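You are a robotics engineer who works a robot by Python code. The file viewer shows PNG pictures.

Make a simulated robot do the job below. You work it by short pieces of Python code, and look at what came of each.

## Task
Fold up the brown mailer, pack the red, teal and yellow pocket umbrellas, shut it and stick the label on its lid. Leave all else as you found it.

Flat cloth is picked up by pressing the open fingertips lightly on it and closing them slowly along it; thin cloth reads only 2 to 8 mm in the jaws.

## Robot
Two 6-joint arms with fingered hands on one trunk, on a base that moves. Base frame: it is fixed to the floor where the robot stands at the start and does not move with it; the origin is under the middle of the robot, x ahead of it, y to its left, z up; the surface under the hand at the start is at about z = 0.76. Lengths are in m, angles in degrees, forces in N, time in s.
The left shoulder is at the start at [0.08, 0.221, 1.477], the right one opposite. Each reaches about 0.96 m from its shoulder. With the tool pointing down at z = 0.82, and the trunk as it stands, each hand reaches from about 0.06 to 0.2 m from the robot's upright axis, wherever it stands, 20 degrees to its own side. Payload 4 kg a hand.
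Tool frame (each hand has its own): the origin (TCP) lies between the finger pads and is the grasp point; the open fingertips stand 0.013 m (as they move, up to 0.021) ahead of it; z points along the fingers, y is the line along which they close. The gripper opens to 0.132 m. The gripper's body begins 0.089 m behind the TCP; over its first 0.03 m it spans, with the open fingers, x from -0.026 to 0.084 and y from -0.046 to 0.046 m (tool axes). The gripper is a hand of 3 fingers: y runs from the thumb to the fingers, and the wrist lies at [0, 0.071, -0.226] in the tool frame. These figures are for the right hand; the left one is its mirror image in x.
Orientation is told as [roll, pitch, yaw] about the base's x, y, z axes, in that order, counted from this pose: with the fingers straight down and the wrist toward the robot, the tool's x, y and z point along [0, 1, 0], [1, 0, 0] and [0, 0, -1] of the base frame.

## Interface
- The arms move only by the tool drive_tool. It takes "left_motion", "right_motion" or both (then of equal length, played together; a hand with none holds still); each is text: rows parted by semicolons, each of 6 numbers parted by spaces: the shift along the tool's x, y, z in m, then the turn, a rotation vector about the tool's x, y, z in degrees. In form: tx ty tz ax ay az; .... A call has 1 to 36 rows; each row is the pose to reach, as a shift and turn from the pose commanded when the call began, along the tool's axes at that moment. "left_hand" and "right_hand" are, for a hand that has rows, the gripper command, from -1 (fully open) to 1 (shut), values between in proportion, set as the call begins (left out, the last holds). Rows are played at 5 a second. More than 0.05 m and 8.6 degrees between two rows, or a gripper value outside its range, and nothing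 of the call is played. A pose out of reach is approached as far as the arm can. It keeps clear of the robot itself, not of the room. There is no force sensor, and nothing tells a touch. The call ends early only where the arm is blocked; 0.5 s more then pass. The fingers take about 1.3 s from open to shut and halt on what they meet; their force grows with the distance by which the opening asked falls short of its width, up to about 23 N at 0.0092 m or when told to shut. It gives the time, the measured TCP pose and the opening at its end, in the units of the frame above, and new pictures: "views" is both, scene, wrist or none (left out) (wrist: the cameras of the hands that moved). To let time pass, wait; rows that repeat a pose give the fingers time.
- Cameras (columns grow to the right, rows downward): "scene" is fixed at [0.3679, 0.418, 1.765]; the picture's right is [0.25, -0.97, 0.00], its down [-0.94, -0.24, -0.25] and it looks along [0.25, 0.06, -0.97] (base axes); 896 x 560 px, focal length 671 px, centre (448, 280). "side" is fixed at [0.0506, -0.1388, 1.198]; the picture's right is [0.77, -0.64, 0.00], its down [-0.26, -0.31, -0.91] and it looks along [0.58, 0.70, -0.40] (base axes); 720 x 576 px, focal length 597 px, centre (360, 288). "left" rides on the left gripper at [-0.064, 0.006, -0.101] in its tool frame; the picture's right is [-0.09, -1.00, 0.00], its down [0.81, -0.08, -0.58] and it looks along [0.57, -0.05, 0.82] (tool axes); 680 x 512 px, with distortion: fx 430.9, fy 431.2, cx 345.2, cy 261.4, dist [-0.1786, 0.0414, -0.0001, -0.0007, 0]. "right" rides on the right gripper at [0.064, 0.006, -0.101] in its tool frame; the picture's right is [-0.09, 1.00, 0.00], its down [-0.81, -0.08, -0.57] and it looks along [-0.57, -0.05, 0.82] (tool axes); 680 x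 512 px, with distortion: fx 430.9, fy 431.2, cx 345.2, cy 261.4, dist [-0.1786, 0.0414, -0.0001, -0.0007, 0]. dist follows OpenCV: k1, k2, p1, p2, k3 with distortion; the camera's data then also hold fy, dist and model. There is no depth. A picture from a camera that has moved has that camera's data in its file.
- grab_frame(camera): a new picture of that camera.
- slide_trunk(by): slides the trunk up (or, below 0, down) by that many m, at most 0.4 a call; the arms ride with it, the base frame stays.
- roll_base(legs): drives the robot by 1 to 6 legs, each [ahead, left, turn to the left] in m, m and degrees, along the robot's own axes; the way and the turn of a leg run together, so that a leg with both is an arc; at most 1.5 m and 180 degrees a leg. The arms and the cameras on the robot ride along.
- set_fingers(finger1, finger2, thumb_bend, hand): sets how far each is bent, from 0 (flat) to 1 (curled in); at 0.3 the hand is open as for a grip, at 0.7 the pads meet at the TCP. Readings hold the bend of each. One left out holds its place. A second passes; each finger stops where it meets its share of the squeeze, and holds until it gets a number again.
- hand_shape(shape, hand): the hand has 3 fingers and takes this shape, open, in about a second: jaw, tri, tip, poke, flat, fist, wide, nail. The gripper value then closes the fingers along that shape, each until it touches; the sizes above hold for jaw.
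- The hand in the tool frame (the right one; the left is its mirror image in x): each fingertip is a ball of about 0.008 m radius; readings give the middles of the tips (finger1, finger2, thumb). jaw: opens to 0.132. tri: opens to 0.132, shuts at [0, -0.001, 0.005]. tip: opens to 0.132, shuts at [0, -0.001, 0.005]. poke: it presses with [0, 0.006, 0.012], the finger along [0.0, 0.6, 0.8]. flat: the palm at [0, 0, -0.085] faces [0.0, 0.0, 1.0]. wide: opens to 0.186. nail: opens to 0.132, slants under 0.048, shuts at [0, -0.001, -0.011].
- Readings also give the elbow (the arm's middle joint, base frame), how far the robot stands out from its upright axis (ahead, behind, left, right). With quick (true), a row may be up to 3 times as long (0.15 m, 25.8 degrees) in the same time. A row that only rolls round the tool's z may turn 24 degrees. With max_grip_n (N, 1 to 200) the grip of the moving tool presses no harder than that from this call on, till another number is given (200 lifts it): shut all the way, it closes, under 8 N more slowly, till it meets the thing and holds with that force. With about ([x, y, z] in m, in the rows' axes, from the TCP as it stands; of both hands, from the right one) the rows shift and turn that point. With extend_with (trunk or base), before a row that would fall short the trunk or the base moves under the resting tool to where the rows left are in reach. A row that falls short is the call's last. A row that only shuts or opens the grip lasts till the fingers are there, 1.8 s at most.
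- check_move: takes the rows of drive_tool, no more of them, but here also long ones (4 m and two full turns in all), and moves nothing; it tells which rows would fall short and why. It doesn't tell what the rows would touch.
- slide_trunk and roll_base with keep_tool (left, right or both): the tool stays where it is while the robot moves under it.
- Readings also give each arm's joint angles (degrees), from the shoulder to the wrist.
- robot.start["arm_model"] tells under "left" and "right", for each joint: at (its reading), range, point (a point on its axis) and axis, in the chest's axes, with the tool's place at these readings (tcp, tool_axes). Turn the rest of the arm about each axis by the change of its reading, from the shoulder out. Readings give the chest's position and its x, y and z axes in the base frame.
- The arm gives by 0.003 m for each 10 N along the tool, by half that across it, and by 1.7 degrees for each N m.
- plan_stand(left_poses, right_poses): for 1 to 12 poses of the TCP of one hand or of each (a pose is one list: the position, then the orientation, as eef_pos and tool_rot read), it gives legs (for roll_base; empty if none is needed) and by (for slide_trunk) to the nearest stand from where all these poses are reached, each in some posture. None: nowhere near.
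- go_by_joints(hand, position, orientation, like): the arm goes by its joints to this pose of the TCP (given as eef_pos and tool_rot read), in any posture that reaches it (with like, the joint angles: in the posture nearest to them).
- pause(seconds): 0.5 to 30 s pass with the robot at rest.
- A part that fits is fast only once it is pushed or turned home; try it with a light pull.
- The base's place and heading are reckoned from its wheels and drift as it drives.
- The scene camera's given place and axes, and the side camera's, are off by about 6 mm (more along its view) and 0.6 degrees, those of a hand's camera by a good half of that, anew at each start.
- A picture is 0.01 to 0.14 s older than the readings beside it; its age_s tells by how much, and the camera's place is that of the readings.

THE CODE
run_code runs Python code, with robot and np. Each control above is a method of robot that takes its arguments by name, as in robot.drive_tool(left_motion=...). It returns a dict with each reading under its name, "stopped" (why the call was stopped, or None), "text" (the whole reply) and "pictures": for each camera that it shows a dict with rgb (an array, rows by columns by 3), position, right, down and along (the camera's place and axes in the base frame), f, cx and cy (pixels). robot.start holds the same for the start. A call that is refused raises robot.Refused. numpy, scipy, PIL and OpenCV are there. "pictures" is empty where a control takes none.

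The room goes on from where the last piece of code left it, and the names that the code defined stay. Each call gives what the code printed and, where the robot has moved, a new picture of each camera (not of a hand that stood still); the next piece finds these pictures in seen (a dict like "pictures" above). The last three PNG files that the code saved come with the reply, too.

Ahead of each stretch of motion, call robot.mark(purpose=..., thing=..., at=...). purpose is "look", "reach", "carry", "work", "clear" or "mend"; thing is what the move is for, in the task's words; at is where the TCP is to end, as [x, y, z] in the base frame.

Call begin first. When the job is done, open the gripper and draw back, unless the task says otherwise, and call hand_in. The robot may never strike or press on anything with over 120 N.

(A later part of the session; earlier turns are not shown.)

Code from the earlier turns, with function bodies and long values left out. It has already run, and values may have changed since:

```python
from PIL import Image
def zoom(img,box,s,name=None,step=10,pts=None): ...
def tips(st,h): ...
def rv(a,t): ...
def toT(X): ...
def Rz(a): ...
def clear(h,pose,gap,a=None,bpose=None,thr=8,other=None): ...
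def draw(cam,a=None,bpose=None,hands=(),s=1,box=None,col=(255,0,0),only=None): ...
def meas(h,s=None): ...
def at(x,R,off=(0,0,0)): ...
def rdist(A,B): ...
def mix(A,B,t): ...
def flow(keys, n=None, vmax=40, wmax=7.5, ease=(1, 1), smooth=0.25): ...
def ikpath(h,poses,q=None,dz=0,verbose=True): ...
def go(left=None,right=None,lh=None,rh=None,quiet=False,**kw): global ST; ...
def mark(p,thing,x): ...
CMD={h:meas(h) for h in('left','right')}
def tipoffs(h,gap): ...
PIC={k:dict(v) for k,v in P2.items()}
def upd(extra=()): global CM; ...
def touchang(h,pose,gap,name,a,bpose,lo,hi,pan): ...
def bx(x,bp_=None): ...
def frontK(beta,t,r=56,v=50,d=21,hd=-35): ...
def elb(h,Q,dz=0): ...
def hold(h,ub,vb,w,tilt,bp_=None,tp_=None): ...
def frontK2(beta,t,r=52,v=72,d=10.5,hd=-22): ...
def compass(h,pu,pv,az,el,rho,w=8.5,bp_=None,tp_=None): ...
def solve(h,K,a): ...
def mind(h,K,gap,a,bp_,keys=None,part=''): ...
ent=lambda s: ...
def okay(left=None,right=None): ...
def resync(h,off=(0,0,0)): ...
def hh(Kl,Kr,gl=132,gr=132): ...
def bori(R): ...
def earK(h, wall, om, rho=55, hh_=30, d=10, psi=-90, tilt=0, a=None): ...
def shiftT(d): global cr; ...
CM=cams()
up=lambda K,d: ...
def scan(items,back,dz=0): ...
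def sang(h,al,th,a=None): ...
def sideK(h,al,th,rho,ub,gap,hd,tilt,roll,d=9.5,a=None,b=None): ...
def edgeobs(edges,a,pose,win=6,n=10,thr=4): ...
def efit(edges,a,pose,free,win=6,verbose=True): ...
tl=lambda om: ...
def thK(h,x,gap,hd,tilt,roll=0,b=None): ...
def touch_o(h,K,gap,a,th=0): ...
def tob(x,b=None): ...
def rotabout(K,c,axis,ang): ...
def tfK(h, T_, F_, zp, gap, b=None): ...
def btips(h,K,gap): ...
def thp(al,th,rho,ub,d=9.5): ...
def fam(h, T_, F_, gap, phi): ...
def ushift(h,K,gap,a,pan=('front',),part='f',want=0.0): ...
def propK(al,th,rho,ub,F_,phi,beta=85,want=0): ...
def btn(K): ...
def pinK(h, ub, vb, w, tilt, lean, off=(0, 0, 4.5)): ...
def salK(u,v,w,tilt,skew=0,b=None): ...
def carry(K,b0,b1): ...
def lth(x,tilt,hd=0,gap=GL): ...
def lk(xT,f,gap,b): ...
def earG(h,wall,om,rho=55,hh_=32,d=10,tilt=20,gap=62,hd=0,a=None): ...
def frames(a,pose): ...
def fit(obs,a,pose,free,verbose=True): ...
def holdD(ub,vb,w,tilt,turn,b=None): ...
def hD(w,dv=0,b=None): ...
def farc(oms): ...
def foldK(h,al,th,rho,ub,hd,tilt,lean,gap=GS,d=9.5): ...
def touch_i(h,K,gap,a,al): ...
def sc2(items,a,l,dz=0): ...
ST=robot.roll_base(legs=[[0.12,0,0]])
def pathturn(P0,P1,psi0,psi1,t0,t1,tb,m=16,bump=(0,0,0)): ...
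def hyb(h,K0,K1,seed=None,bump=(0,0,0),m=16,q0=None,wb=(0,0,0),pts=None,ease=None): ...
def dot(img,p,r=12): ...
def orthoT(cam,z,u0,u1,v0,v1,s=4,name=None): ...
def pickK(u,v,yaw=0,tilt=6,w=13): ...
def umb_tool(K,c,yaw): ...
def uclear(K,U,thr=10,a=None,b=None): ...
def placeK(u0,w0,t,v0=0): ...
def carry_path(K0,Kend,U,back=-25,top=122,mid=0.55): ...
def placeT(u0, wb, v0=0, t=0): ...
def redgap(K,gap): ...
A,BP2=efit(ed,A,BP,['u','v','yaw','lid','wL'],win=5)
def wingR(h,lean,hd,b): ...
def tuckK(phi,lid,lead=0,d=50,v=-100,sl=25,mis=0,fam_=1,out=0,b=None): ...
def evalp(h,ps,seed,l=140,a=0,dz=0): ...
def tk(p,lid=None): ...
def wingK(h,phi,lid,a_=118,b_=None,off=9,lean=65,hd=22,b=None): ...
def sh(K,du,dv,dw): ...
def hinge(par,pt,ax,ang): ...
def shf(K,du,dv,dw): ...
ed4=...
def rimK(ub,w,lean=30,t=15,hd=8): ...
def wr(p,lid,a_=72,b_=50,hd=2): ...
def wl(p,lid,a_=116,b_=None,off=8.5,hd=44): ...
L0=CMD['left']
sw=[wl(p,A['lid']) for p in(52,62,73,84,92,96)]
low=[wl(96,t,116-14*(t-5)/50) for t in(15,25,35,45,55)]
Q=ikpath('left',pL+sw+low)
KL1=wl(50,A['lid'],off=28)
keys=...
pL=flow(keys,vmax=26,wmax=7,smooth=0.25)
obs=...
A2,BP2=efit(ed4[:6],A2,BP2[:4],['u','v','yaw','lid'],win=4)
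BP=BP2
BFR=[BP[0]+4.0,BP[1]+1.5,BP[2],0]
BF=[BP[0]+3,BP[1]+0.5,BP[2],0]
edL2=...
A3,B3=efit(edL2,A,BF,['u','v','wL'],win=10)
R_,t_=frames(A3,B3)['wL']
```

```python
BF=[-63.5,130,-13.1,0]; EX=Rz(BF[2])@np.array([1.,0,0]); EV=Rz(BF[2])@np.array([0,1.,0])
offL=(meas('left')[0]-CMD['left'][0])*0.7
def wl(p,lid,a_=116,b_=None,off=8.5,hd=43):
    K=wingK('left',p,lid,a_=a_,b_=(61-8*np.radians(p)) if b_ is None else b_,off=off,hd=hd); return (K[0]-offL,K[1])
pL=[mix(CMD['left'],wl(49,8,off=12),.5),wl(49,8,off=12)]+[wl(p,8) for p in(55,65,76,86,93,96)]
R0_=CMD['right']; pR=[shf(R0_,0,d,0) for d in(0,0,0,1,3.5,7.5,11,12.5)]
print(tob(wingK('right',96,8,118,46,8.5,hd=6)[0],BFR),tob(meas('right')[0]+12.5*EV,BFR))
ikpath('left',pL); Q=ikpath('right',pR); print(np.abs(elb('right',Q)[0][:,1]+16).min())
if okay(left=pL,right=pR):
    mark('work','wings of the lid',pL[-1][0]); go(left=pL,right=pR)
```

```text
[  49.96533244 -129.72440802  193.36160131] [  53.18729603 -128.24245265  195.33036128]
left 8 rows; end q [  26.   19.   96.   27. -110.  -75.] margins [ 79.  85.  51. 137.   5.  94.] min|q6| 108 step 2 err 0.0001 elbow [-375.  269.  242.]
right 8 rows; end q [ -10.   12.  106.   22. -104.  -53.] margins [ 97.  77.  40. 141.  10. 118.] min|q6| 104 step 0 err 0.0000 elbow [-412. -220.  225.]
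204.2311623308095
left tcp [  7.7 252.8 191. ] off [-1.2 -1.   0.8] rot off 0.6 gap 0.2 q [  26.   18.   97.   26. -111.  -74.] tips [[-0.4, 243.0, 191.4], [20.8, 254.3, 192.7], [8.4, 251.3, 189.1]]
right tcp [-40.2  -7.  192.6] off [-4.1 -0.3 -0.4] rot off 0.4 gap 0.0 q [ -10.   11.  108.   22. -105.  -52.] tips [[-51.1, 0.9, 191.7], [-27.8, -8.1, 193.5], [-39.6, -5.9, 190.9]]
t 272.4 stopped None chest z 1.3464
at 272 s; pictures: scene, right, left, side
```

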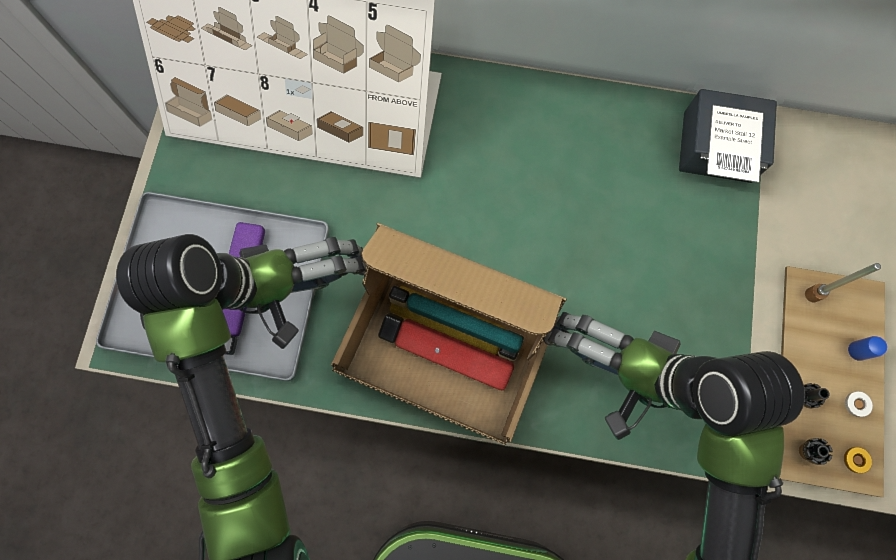

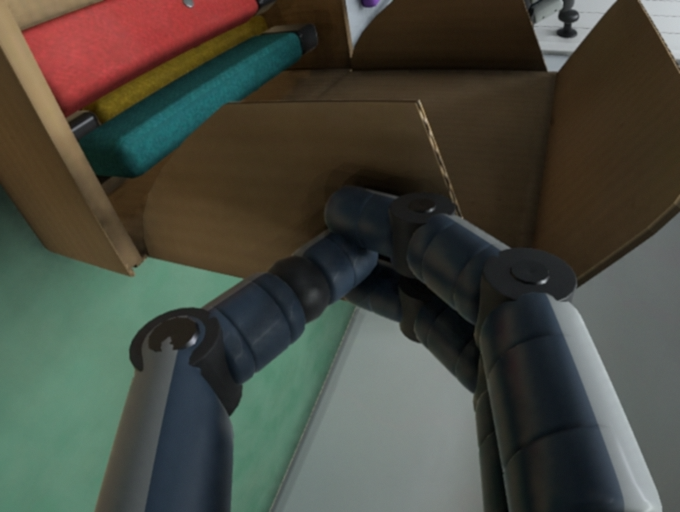

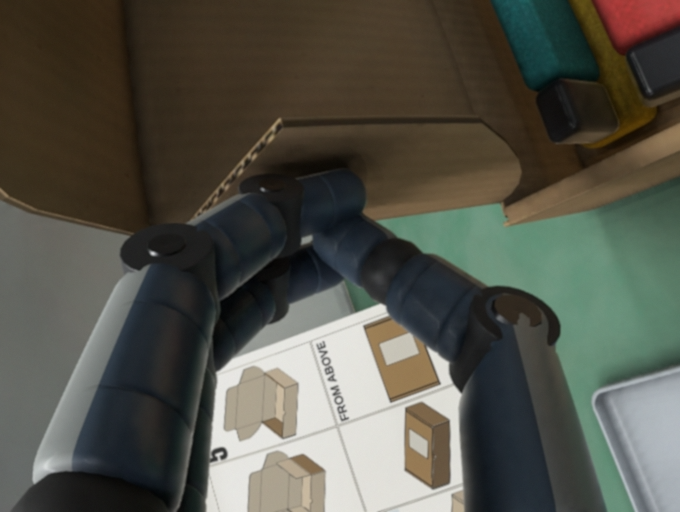

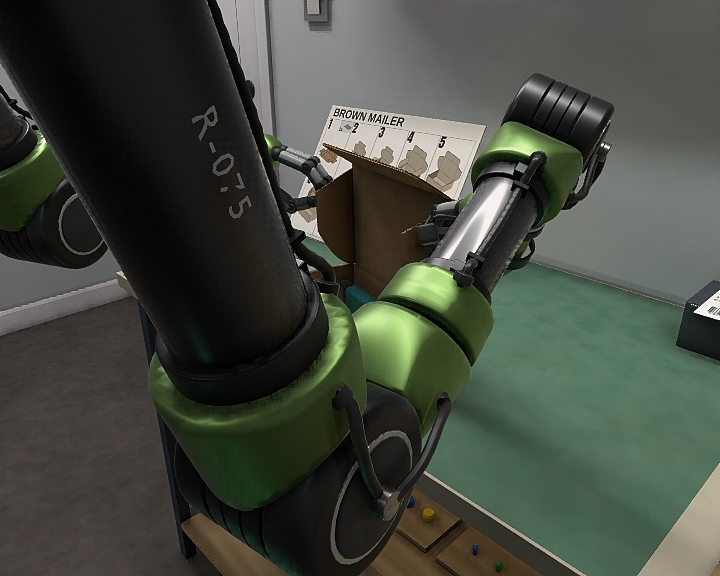

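```python
upd()
obs=[('scene','front',(-162.7,128),(333,367)),('scene','front',(-162.7,-128),(506,443)),('scene','lid',(329,120.5),(380,224)),('scene','lid',(329,-120.5),(566,298))]
A2,BP2=fit(obs,dict(A,wR=96,wL=96),BP,['u','v','yaw','lid'])
A2,BP2=efit(ed4[:6],A2,BP2[:4],['u','v','yaw','lid'],win=4)
BP=BP2; BFR=[BP[0]+4.0,BP[1]+1.5,BP[2],0]; BF=[BP[0]+2,BP[1]+1,BP[2],0]; A.update(lid=A2['lid'],wR=96,wL=96)
EX=Rz(BF[2])@np.array([1.,0,0]); EV=Rz(BF[2])@np.array([0,1.,0])
def lidpath(h,lids,da):
    b=BF if h=='left' else BFR; x=toT(tips(ST,h))[0]; R_,t_=frames(A,b)['lid']; loc=(x-t_)@R_; print(h,(loc-[163.5,0,0]).round(1)); out=[]
    for L in lids:
        R2,t2=frames(dict(A,lid=L),b)['lid']; f=(L-A['lid'])/(lids[-1]-A['lid'])
        out.append((CMD[h][0]+R2@(loc+[-da*f,0,-3*f])+t2-x,CMD[h][1]))
    return out
lids=[A['lid']+d for d in(2,6,12,18,24,30,36,42,46,48)]
pL=lidpath('left',lids,9); pR=lidpath('right',lids,9)
print(clear('left',pL[-1],0,dict(A,lid=lids[-1]),BF,thr=14),'|',clear('right',pR[-1],0,dict(A,lid=lids[-1]),BFR,thr=14))
ikpath('left',pL); Q=ikpath('right',pR); print(np.abs(elb('right',Q)[0][:,1]+16).min(),okay(left=pL,right=pR))
mark('work','lid of the mailer',pL[-1][0]); go(left=pL[:5],right=pR[:5])
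```

```text
{'u': -60.7, 'v': 128.8, 'yaw': -13.2, 'lid': 9.7} res [0.8 0.4 2.4 1.7]
{'u': -63.9, 'v': 130.0, 'yaw': -13.2, 'lid': 8.6} n 60 rms 0.83
left [116.6 123.   50.1]
right [ 116.6 -125.2   46.1]
lid/f1:12 oL/th:9 oL/thtip:9 rL/th:9 rL/thtip:9 iL/thtip:11 iL/th:11 wL/f1tip:-3 wL/f1:-2 wL/thtip:11 wL/f2tip:12 wL/f2:13 | lid/f2:1 lid/f1:7 lid/f2tip:10 oR/th:12 rR/th:12 iR/th:14 wR/f1tip:-5 wR/f1:-4 wR/f2tip:-4 wR/f2:-3 wR/thtip:4 wR/th:8
left 10 rows; end q [  30.    9.   94.   26. -102.  -83.] margins [ 77.  75.  49. 137.   5.  89.] min|q6| 102 step 2 err 0.0001 elbow [-431.  252.  222.]
right 10 rows; end q [-13.   1. 106.  21. -92. -54.] margins [ 94.  67.  38. 142.  11. 118.] min|q6| 92 step 2 err 0.0001 elbow [-484. -229.  210.]
204.6624194606106 True
left tcp [-29.9 261.7 153.7] off [-2.2 -0.6 -0.1] rot off 0.3 gap 0.2 q [  29.   12.   99.   26. -108.  -78.] tips [[-37.4, 251.0, 153.6], [-16.8, 263.3, 155.4], [-29.2, 260.3, 151.8]]
right tcp [-75.5   0.2 156.8] off [-2.3 -1.7 -1.4] rot off 0.4 gap 0.0 q [ -12.    4.  110.   22. -100.  -52.] tips [[-85.3, 8.6, 157.3], [-63.1, -0.9, 157.8], [-74.9, 1.4, 155.1]]
t 276.0 stopped None chest z 1.3471
at 276 s; pictures: scene, right, left, side
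```

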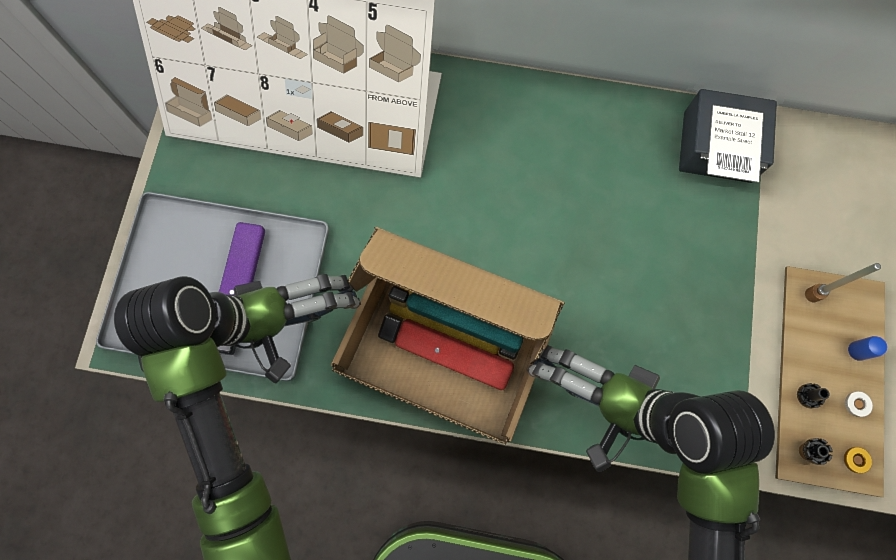

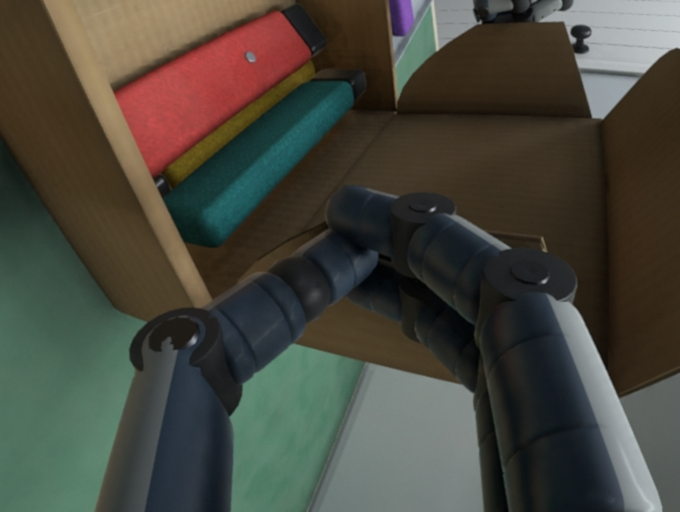

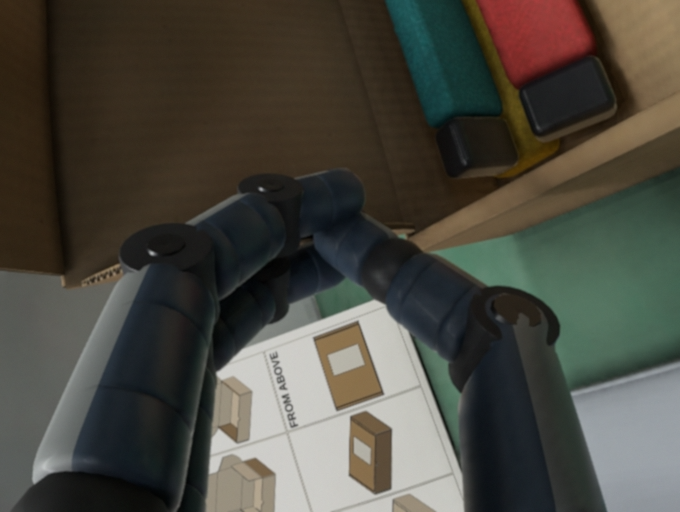

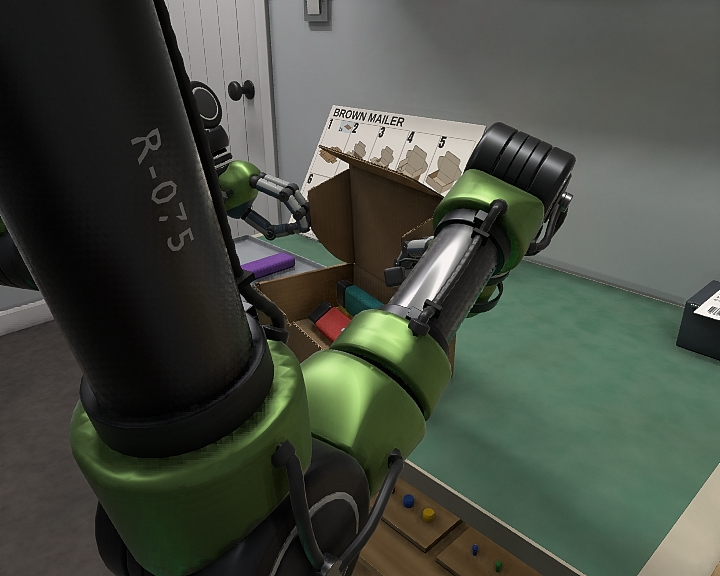

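```python
upd()
obs=[('scene','front',(-162.7,128),(333,367)),('scene','front',(-162.7,-128),(506,443)),('scene','lid',(329,120.5),(378,228)),('scene','lid',(329,-120.5),(564,303)),('scene','wL',(298.5,189.7),(349,278))]
A2,BP2=fit(obs,dict(A,wR=88,wL=75),BP,['u','v','yaw','lid','wL'])
A2,BP2=efit(ed4[:6],A2,BP2[:4],['u','v','yaw','lid','tuck'],win=4)
BP=BP2; BFR=[BP[0]+4.0,BP[1]+1.5,BP[2],0]; BF=[BP[0]+2,BP[1]+1,BP[2],0]; A.update(lid=A2['lid'],wR=88,wL=A2['wL'],tuck=54)
EX=Rz(BF[2])@np.array([1.,0,0]); EV=Rz(BF[2])@np.array([0,1.,0])
def gripK(phi,lid,gap=80,a_=116,b_=52,lean=65,hd=43,rho=8,off=8.5):
    R_,t_=frames(dict(A,lid=lid,wL=phi),BF)['wL']
    R=rv(-EV,np.radians(rho+lid-A['lid']))@wingR('left',lean,hd,BF)
    return at(R_@[163.5+a_,119.5+b_,-off]+t_,R,tipoffs('left',gap)[2])
def ontuck(K,gap,lid,phi):
    R_,t_=frames(dict(A,lid=lid,tuck=phi),BF)['tuck']; return [((K[0]+K[1]@o-t_)@R_-[328,0,0]).round(0).tolist() for o in tipoffs('left',gap)[:2]]
for lean,hd,rho in((65,43,8),(65,30,14),(70,30,16),(72,20,18)):
    K=gripK(95,A['lid'],80,116,52,lean,hd,rho); print(lean,hd,rho,ontuck(K,80,A['lid'],54),clear('left',K,80,dict(A,wL=95),BF,thr=6))
    ps=[gripK(95,L,80,106,52,lean,hd,rho) for L in(A['lid'],25,40,55)]
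    print('    ',evalp('left',ps,[27,18,97,26,-110,-75],l=140)[1:])
def rimKR(ub,w,lean=30,t=15,hd=8,vb=-131):
    R=rv(-EV,np.radians(t))@wingR('right',lean,hd,BFR); return at(bx([ub,vb,w],BFR),R,(11.8,3.9,5.1))
for lean,t in((30,15),(38,15),(45,12)): print(lean,evalp('right',[rimKR(-5,w,lean,t) for w in(110,82)],[-10,5,105,20,-100,-55],l=140)[1:])
```

```text
{'u': -60.6, 'v': 128.8, 'yaw': -13.4, 'lid': 11.7, 'wL': 79.1} res [0.5 0.3 2.2 1.6 0.9]
{'u': -63.9, 'v': 129.9, 'yaw': -12.6, 'lid': 10.5, 'tuck': 52.2} n 58 rms 0.66
65 43 8 [[53.0, 85.0, -10.0], [39.0, 101.0, -21.0]] tuck/f1tip:1 tuck/f1:2 wL/thtip:-1 wL/th:2
     (array([90., 50., 31., 95., 14., 54.]), 0, 199, 49)
65 30 14 [[68.0, 82.0, 1.0], [53.0, 94.0, -14.0]] tuck/f1:-9 tuck/f1tip:-9 tuck/f2tip:5 tuck/f2:6 wL/thtip:-1 wL/th:3
     (array([87., 54., 34., 92., 15., 38.]), 0, 203, 54)
70 30 16 [[75.0, 88.0, 3.0], [61.0, 100.0, -12.0]] tuck/f1tip:-6 tuck/f1:-4 tuck/f2tip:3 tuck/f2:3 wL/thtip:-1 wL/th:3
     (array([86., 56., 38., 83., 19., 29.]), 0, 208, 58)
72 20 18 [[83.0, 91.0, 10.0], [68.0, 99.0, -7.0]] tuck/f2tip:-3 tuck/f2:-2 tuck/f1tip:4 tuck/f1:6 wL/thtip:-2 wL/th:3
     (array([84., 60., 42., 86., 17., 23.]), 0, 215, 64)
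30 (array([ 97.,  66.,  31., 149.,   7., 107.]), 0, 217, 103)
38 (array([101.,  64.,  30., 158.,  13., 105.]), 0, 222, 98)
45 (array([106.,  64.,  32., 162.,  14., 103.]), 0, 225, 96)
at 276 s; pictures: none, as the robot has not moved
```

```python
BP[2]=-13.0; BF[2]=BFR[2]=-13.0; A['lid']=10.8
EX=Rz(BF[2])@np.array([1.,0,0]); EV=Rz(BF[2])@np.array([0,1.,0])
OFF={h:(meas(h)[0]-CMD[h][0])*0.7 for h in('left','right')}
HD={'left':43,'right':6}
def wk(h,p,a_,b_,off=8.5,lid=None):
    K=wingK(h,p,A['lid'] if lid is None else lid,a_=a_,b_=b_,off=off,hd=HD[h]); return (K[0]-OFF[h],K[1])
L0=CMD['left']; R0_=CMD['right']
for h,k,s in(('left','wL',1),('right','wR',-1)):
    R_,t_=frames(A,BF if s>0 else BFR)[k]; print(h,[((x-t_)@R_-[163.5,119.5*s,0]).round(0).tolist() for x in toT(tips(ST,h))],rdist(CMD[h][1],wk(h,90,100,40)[1]))
kL=[L0,shf(L0,2,30,3),wk('left',49,104,84,14,lid=9),wk('left',49,116,58,12,lid=9),wk('left',62,126,36,lid=9),wk('left',82,133,21,lid=9),wk('left',100,135,16,lid=9)]
kR=[R0_,shf(R0_,1,16,3)if 0 else shf(R0_,1,-16,3),wk('right',60,104,76,lid=9),wk('right',56,116,56,lid=9),wk('right',64,126,36,lid=9),wk('right',82,133,21,lid=9),wk('right',100,135,16,lid=9)]
def sub(keys,ns): return [mix(a,b,(i+1)/n) for a,b,n in zip(keys,keys[1:],ns) for i in range(n)]
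ns=[2,2,2,2,2,2]; pL=sub(kL,ns); pR=sub(kR,ns)
for a_,b_ in zip(pL,pR): print(tob(a_[0]).round(0),clear('left',a_,0,dict(A,wL=50,lid=9),BF,thr=3),'|',tob(b_[0],BFR).round(0))
print(clear('left',pL[-1],0,dict(A,wL=100,lid=9),BF,thr=10),'|',clear('right',pR[-1],0,dict(A,wR=100,lid=9),BFR,thr=10))
Q=ikpath('left',pL); print(Q[:,4].round(0)); Q=ikpath('right',pR); print(Q[:,4].round(0),np.abs(elb('right',Q)[0][:,1]+16).min())
```

```text
left [[85.0, 86.0, 13.0], [85.0, 72.0, -6.0], [82.0, 82.0, 2.0]] 0.09999999999999681
right [[88.0, -81.0, -3.0], [86.0, -57.0, -8.0], [84.0, -69.0, -8.0]] 1.262291149548297
[  5. 151. 155.]  | [  17. -137.  160.]
[  6. 166. 157.]  | [  17. -145.  161.]
[ 21. 182. 167.]  | [  26. -158.  170.]
[ 37. 198. 178.]  | [  35. -170.  178.]
[ 45. 188. 185.]  | [  45. -166.  185.]
[ 54. 179. 191.]  | [  54. -163.  192.]
[ 58. 168. 197.] wL/f1tip:-2 wL/f1:-1 | [  60. -155.  197.]
[ 61. 156. 202.] wL/f1tip:-8 wL/f1:-8 | [  67. -148.  203.]
[ 65. 150. 206.] wL/f1:-10 wL/f1tip:-9 wL/thtip:2 wL/th:2 | [  71. -142.  206.]
[ 69. 143. 209.] wL/f1:-8 wL/f1tip:-6 wL/thtip:0 wL/th:0 | [  75. -136.  210.]
[ 70. 141. 210.] wL/f1:-7 wL/f1tip:-5 wL/thtip:-2 wL/th:-2 | [  76. -133.  211.]
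[ 71. 138. 212.] wL/f1:-5 wL/f1tip:-4 wL/thtip:-3 wL/th:-3 | [  77. -130.  212.]
lid/f1tip:5 lid/f1:6 tuck/f1:9 wL/f1tip:-3 wL/f1:-1 wL/thtip:10 | lid/f2tip:-1 lid/f2:0 lid/thtip:1 lid/th:5 lid/f1:6 lid/f1tip:6 tuck/f1:8 tuck/f2:8 wR/f1tip:-5 wR/f1:-3 wR/f2tip:0 wR/f2:0 wR/thtip:1 wR/th:6
left 12 rows; end q [  24.   23.   92.   27. -110.  -72.] margins [ 75.  81.  52. 137.   5.  90.] min|q6| 108 step 4 err 0.0001 elbow [-348.  274.  257.]
[-108. -108. -108. -108. -108. -109. -109. -110. -110. -110. -110. -110.]
right 12 rows; end q [  -9.   17.  103.   23. -106.  -54.] margins [ 96.  70.  37. 140.   9. 114.] min|q6| 100 step 2 err 0.0001 elbow [-384. -220.  237.]
[-100. -101. -103. -105. -106. -106. -106. -106. -106. -106. -106. -106.] 204.0657794477165
at 276 s; pictures: none, as the robot has not moved
```

```python
HD['right']=14
kL=[L0,shf(L0,2,30,3),wk('left',49,104,84,15,lid=9),wk('left',49,116,58,12,lid=9),wk('left',62,126,38,lid=9)]
kR=[R0_,shf(R0_,1,-17,3),wk('right',58,104,76,lid=9),wk('right',55,116,56,lid=9),wk('right',64,126,38,lid=9)]
pL=flow(kL,n=8,smooth=0.08); pR=flow(kR,n=8,smooth=0.08)
if okay(left=pL,right=pR):
    mark('mend','wings of the lid',wk('left',100,135,18)[0]); go(left=pL,right=pR)
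```

```text
left tcp [ 29.8 269.7 200.3] off [-1.8 -1.2 -1.3] rot off 0.4 gap 0.2 q [  26.   23.   92.   26. -111.  -75.] tips [[21.9, 260.1, 200.9], [42.9, 271.2, 202.0], [30.5, 268.3, 198.4]]
right tcp [-33.8 -29.3 203.5] off [-2.3  0.1  1. ] rot off 0.0 gap 0.0 q [  -8.    9.  111.   21. -105.  -48.] tips [[-42.0, -18.9, 203.5], [-20.1, -30.1, 205.4], [-32.9, -28.0, 201.2]]
t 280.2 stopped None chest z 1.3471
at 280 s; pictures: scene, right, left, side
```

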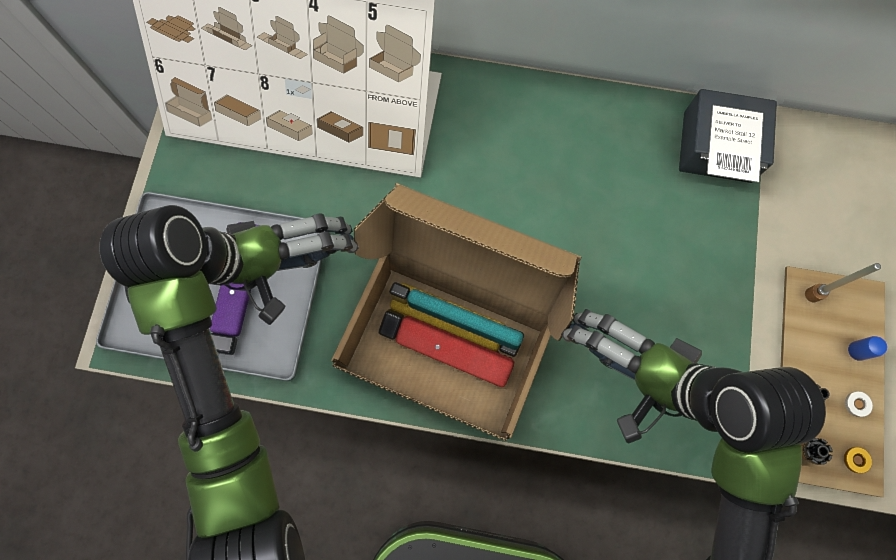

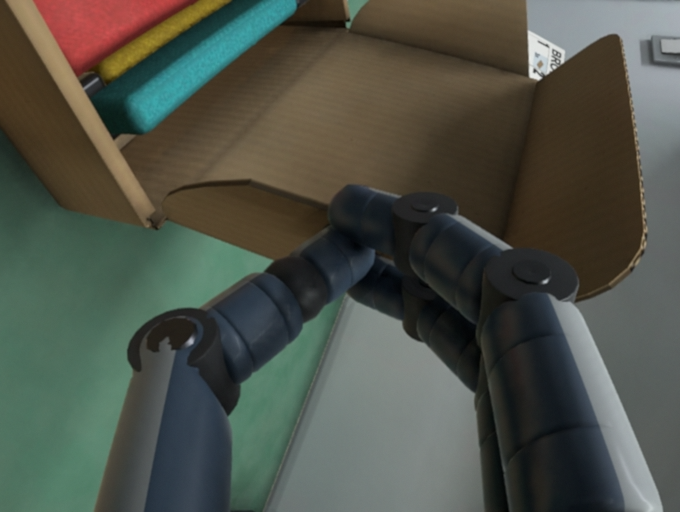

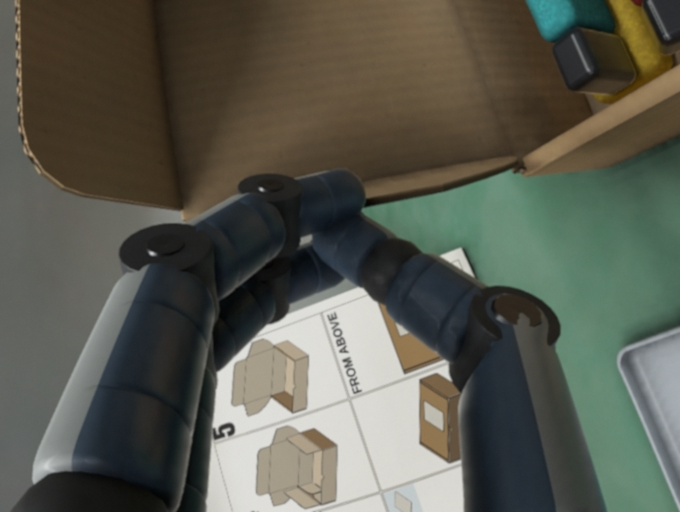

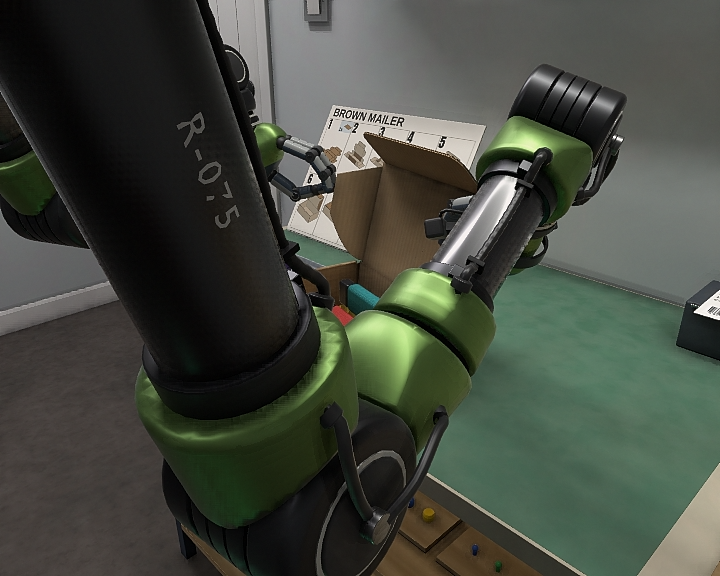

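```python
upd()
zoom(PIC['scene']['rgb'],(310,170,660,460),3,'a.png')
obs=[('scene','front',(-162.7,128),(333,364)),('scene','front',(-162.7,-128),(508,439)),('scene','lid',(329,120.5),(399,184)),('scene','lid',(329,-120.5),(580,258)),('scene','wL',(298.5,189.7),(354,228)),('right','wR',(236,-189.7),(251,181))]
A2,BP2=fit(obs,dict(A,lid=-7,wR=70,wL=60),BP,['u','v','yaw','lid','wL','wR'])
A2,BP2=efit(ed4[:6],A2,BP2[:4],['u','v','yaw','lid','tuck'],win=4)
Image.fromarray(draw(CM['scene'],A2,BP2,s=3,box=(310,170,660,460),only=('base','front','back','lid','tuck','wR','wL'))).save('b.png')
B_={'left':[BP2[0]+2,BP2[1]+1,BP2[2],0],'right':[BP2[0]+4,BP2[1]+1.5,BP2[2],0]}
for h,k,s in(('left','wL',1),('right','wR',-1)):
    R_,t_=frames(A2,B_[h])[k]; print(h,[((x-t_)@R_-[163.5,119.5*s,0]).round(0).tolist() for x in toT(tips(ST,h))])
```

```text
{'u': -55.7, 'v': 128.8, 'yaw': -12.4, 'lid': -9.6, 'wL': 67.2, 'wR': 77.3} res [2.3 1.  3.7 5.5 1.  3. ]
{'u': -58.4, 'v': 130.2, 'yaw': -13.2, 'lid': -9.2, 'tuck': 54.9} n 59 rms 0.73
left [[108.0, 77.0, 7.0], [113.0, 68.0, -14.0], [107.0, 75.0, -5.0]]
right [[110.0, -78.0, -7.0], [118.0, -58.0, -18.0], [111.0, -69.0, -16.0]]
at 280 s; pictures: a.png, b.png
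```

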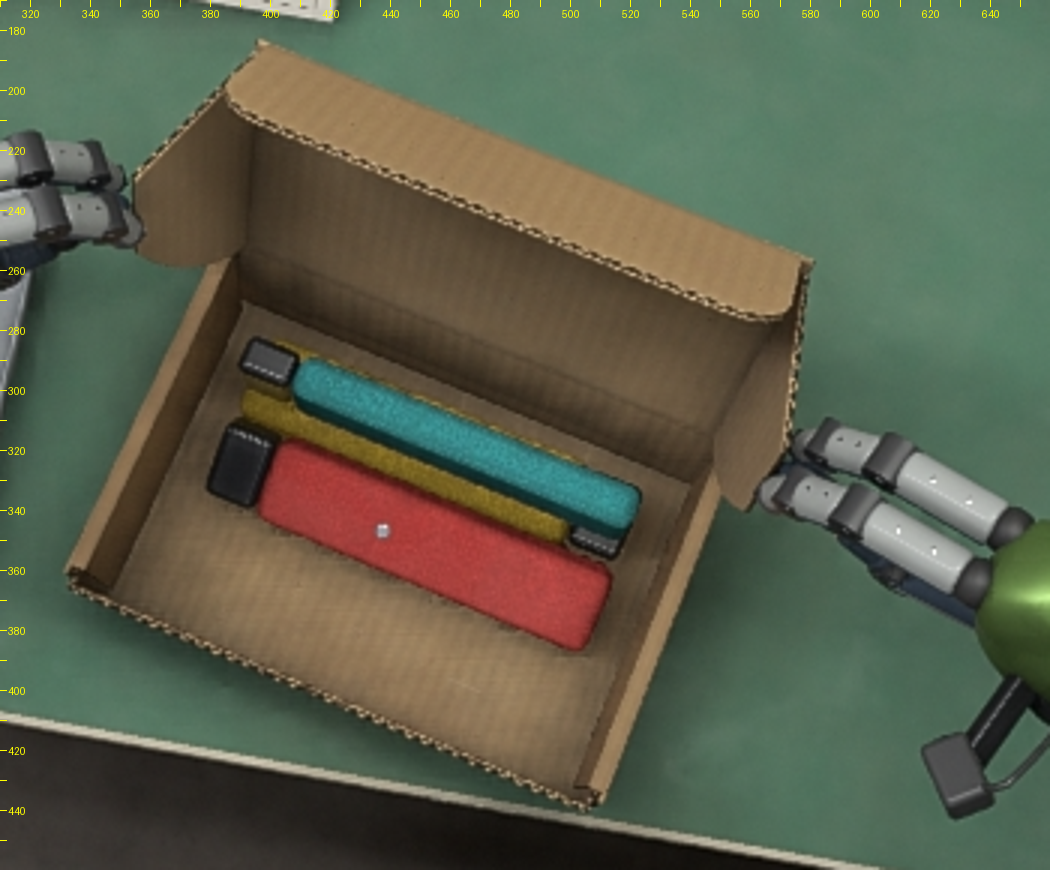

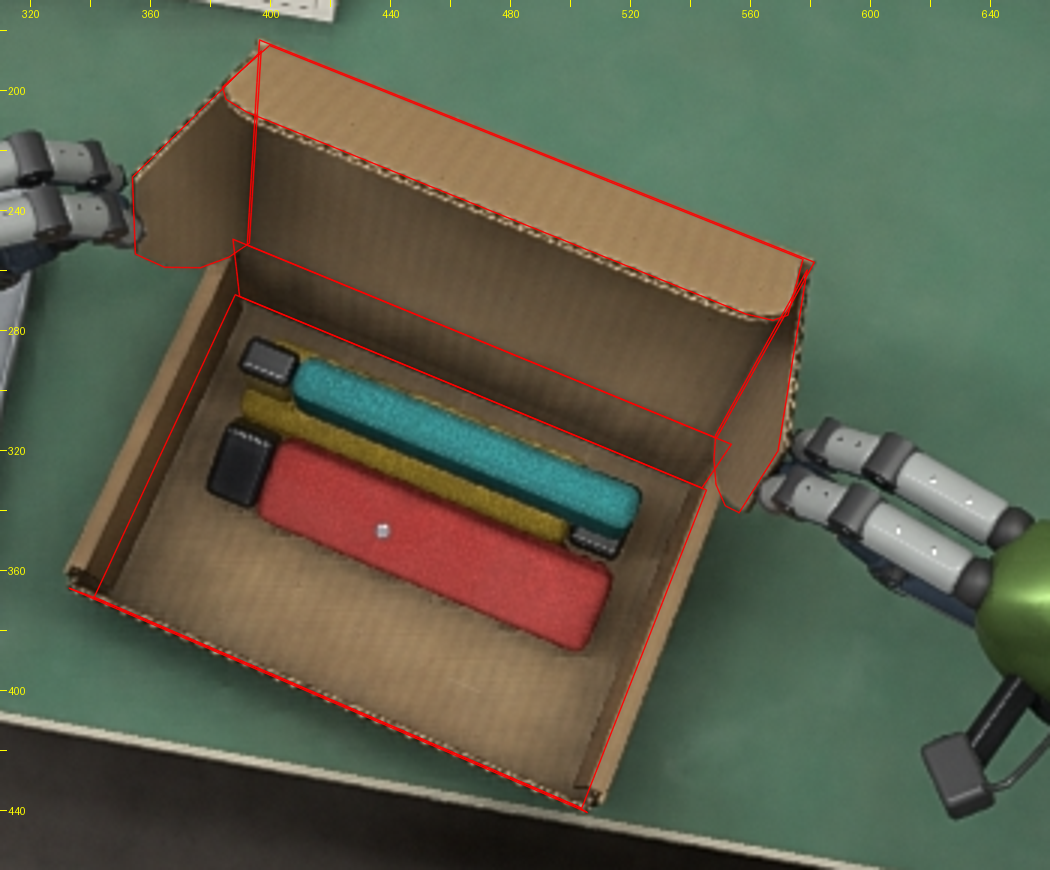

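```python
BP=BP2; BF=B_['left']; BFR=B_['right']; EX=Rz(BF[2])@np.array([1.,0,0]); EV=Rz(BF[2])@np.array([0,1.,0])
L0=CMD['left']; R0_=CMD['right']
print(tob(toT(tips(ST,'left'))[0]),tob(toT(tips(ST,'right'))[0],BFR))
pL=[shf(L0,-4,7,0),shf(L0,-6,22,0),shf(L0,-4,37,0),shf(L0,0,44,0)]; pR=[shf(R0_,-4,-7,0),shf(R0_,-6,-22,0),shf(R0_,-4,-37,0),shf(R0_,0,-44,0)]
if okay(left=pL,right=pR):
    mark('mend','wings of the lid',pL[-1][0]); go(left=pL,right=pR)
```

```text
[ 46.79875309 143.44357592 200.87184776] [  46.32981454 -143.80366133  203.50177789]
left tcp [ 40.6 313.7 203.1] off [-1.1  0.   1.5] rot off 0.3 gap 0.2 q [  30.   27.   86.   26. -110.  -79.] tips [[32.7, 304.2, 203.7], [53.7, 315.3, 204.8], [41.3, 312.8, 202.0]]
right tcp [-44.  -71.8 203.3] off [-2.4  0.4  0.8] rot off 0.1 gap 0.0 q [  -2.    8.  114.   23. -107.  -52.] tips [[-52.0, -61.8, 203.3], [-30.6, -72.8, 204.6], [-42.8, -70.9, 201.6]]
t 281.7 stopped None chest z 1.3467
at 282 s; pictures: scene, right, left, side
```

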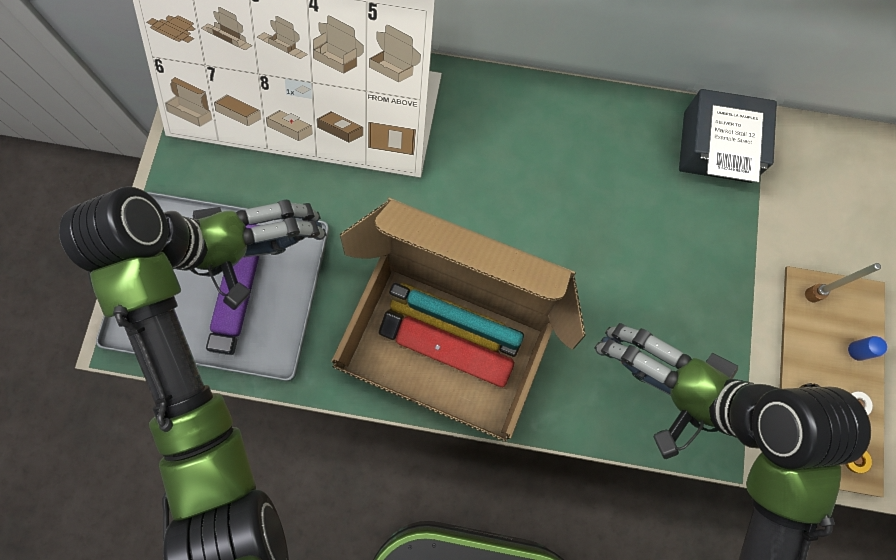

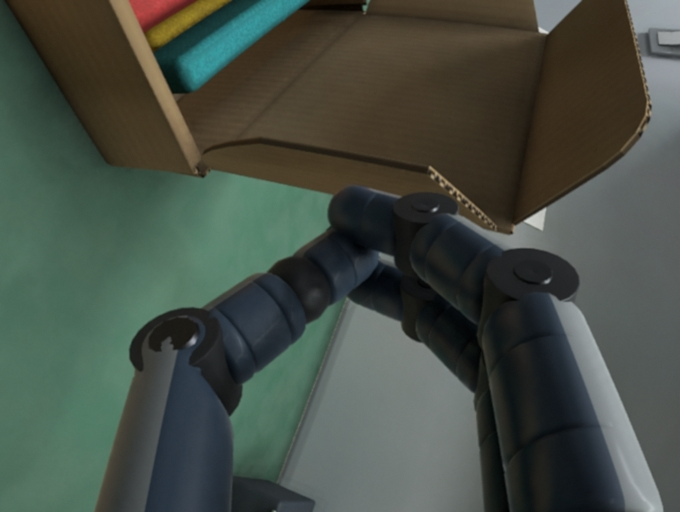

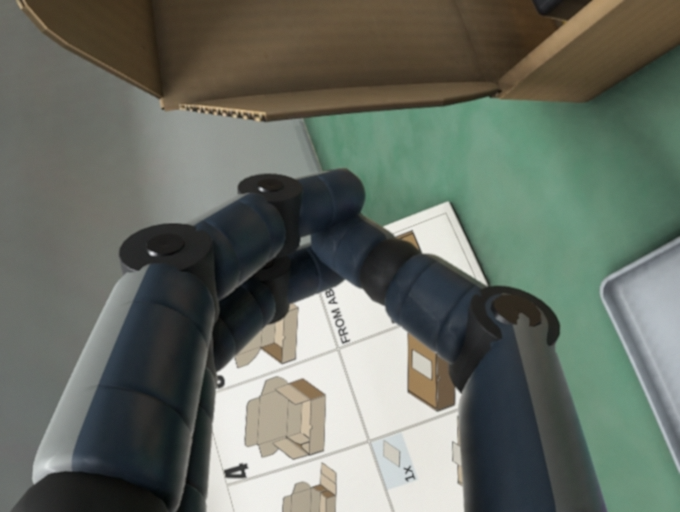

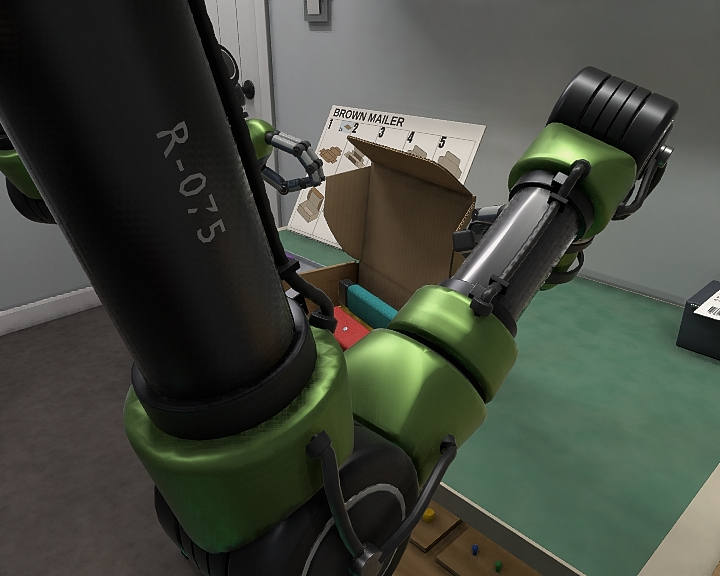

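```python
upd()
obs=[('scene','front',(-162.7,128),(333,364)),('scene','front',(-162.7,-128),(508,439)),('scene','lid',(329,120.5),(391,198)),('scene','lid',(329,-120.5),(574,272)),('scene','wL',(298.5,189.7),(340,235)),('scene','wR',(298.5,-189.7),(585,336))]
A2,BP2=fit(obs,dict(A,lid=-2,wR=52,wL=52),BP,['u','v','yaw','lid','wL','wR'])
A2,BP2=efit(ed4[:8],A2,BP2[:4],['u','v','yaw','lid','wL','wR'],win=4)
BP=BP2; A.update(lid=A2['lid'],wL=A2['wL'],wR=A2['wR'],tuck=54); BF=[BP[0]+2,BP[1]+1,BP[2],0]; BFR=[BP[0]+4,BP[1]+1.5,BP[2],0]
Image.fromarray(draw(CM['left'],A,BF,s=1.6,only=('back','lid','tuck','wL','rL','oL'))).save('a.png')
Image.fromarray(draw(CM['right'],A,BFR,s=1.6,only=('back','lid','tuck','wR','wL','rR','oR'))).save('b.png')
for c,k,s,b,pts in(('left','wL',1,BF,[((322,119.5),(178,105)),((298.5,189.7),(265,119)),((166,119.5),(497,94))]),('right','wR',-1,BFR,[((322,-119.5),(495,229)),((298.5,-189.7),(430,168)),((236,-189.7),(260,139)),((166,-119.5),(203,170))])):
    fit([(c,k,p,uv) for p,uv in pts],A,b,['u','v',k])
print(BF,BFR)
```

```text
{'u': -55.8, 'v': 129.1, 'yaw': -13.1, 'lid': -0.5, 'wL': 53.9, 'wR': 55.5} res [1.2 1.2 2.3 1.9 0.6 0.1]
{'u': -58.8, 'v': 130.4, 'yaw': -13.2, 'lid': -1.3, 'wL': 56.8, 'wR': 56.4} n 78 rms 0.82
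{'u': -63.0, 'v': 137.5, 'wL': 55.3} res [6.  3.7 8.2]
{'u': -53.8, 'v': 131.1, 'wR': 56.8} res [4.  3.5 3.8 8.4]
[-56.78338431174676, 131.4185382638996, -13.244492719172248, 0] [-54.78338431174676, 131.9185382638996, -13.244492719172248, 0]
at 282 s; pictures: a.png, b.png
```

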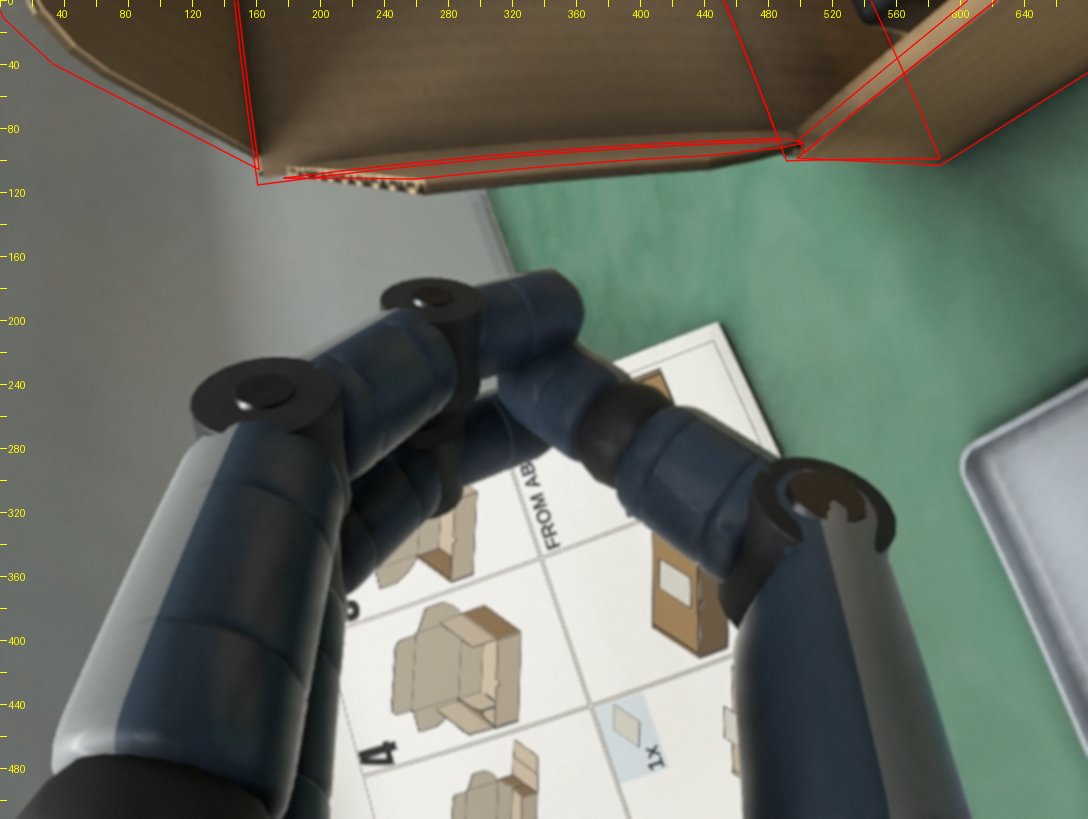

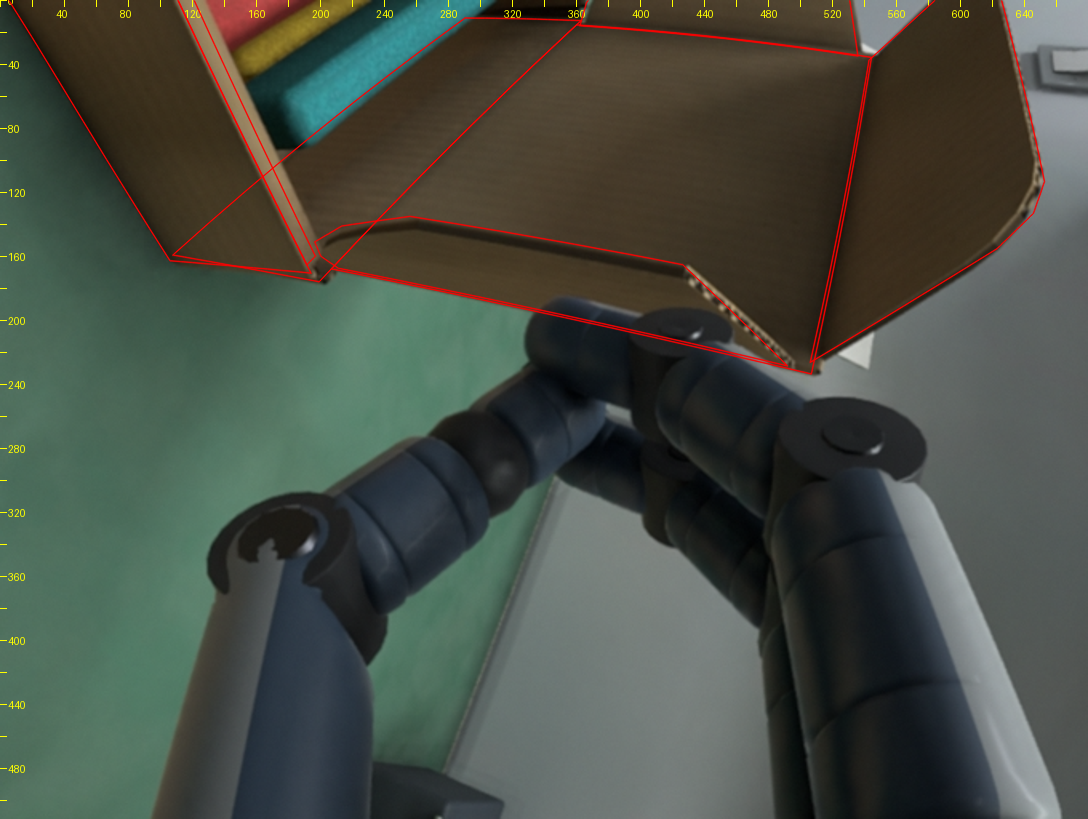

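```python
A['wL']=54; EX=Rz(BF[2])@np.array([1.,0,0]); EV=Rz(BF[2])@np.array([0,1.,0])
OFF={h:(meas(h)[0]-CMD[h][0])*0.8 for h in('left','right')}
def side(h):
    w0=A['wL' if h=='left' else 'wR']; bb=lambda p:24.5-8*np.radians(p-55)
    return flow([CMD[h],wk(h,w0,130,42,24),wk(h,w0,134,25,12)],n=5,ease=(1,0),smooth=0.3)+[wk(h,p,134,bb(p)) for p in(58,70,82,92,99,102)]
pL=side('left'); pR=side('right')
for a_,b_ in list(zip(pL,pR))[:6]: print(tob(a_[0]).round(0),clear('left',a_,0,A,BF,thr=6),'|',tob(b_[0],BFR).round(0),clear('right',b_,0,A,BFR,thr=6))
print(clear('left',pL[-1],0,dict(A,wL=102),BF,thr=6),'|',clear('right',pR[-1],0,dict(A,wR=102),BFR,thr=6))
Q=ikpath('left',pL); Q=ikpath('right',pR); print(np.abs(elb('right',Q)[0][:,1]+16).min())
if okay(left=pL,right=pR):
    mark('work','wings of the lid',pL[-1][0]); go(left=pL,right=pR)
```

```text
[ 60. 196. 203.]  | [  65. -192.  203.] 
[ 69. 190. 204.]  | [  74. -185.  205.] 
[ 81. 181. 207.]  | [  86. -176.  207.] 
[ 92. 169. 209.]  | [  97. -164.  210.] 
[ 99. 156. 211.] wL/f1:1 wL/f1tip:2 | [ 104. -151.  212.] wR/f1tip:1 wR/f1:2
[ 96. 151. 212.] wL/f1:-4 wL/f1tip:-3 | [ 103. -147.  212.] wR/f1tip:-3 wR/f1:-2
wL/f1tip:-3 wL/f1:-2 | lid/f2tip:-1 lid/f2:0 lid/thtip:3 wR/f1tip:-4 wR/f1:-2 wR/f2tip:0 wR/f2:1 wR/thtip:3
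left 11 rows; end q [  22.   27.   87.   26. -108.  -72.] margins [ 77.  93.  60. 137.   6.  93.] min|q6| 107 step 2 err 0.0000 elbow [-328.  276.  268.]
right 11 rows; end q [  -9.   17.  103.   21. -104.  -47.] margins [ 98.  75.  35. 141.   8. 120.] min|q6| 104 step 2 err 0.0000 elbow [-382. -219.  237.]
202.76049592027786
left tcp [ 64.1 244.  212.9] off [-0.8  1.4  0.8] rot off 0.4 gap 0.2 q [  22.   26.   88.   26. -109.  -71.] tips [[55.8, 234.3, 212.5], [77.2, 245.5, 214.6], [64.8, 243.0, 211.8]]
right tcp [  8.9 -20.7 214.5] off [-2.7 -1.5  1.9] rot off 0.2 gap 0.0 q [  -9.   16.  104.   21. -104.  -47.] tips [[-0.7, -13.5, 213.7], [22.2, -21.8, 215.7], [10.1, -19.8, 212.8]]
t 284.4 stopped None chest z 1.3467
at 284 s; pictures: scene, right, left, side
```

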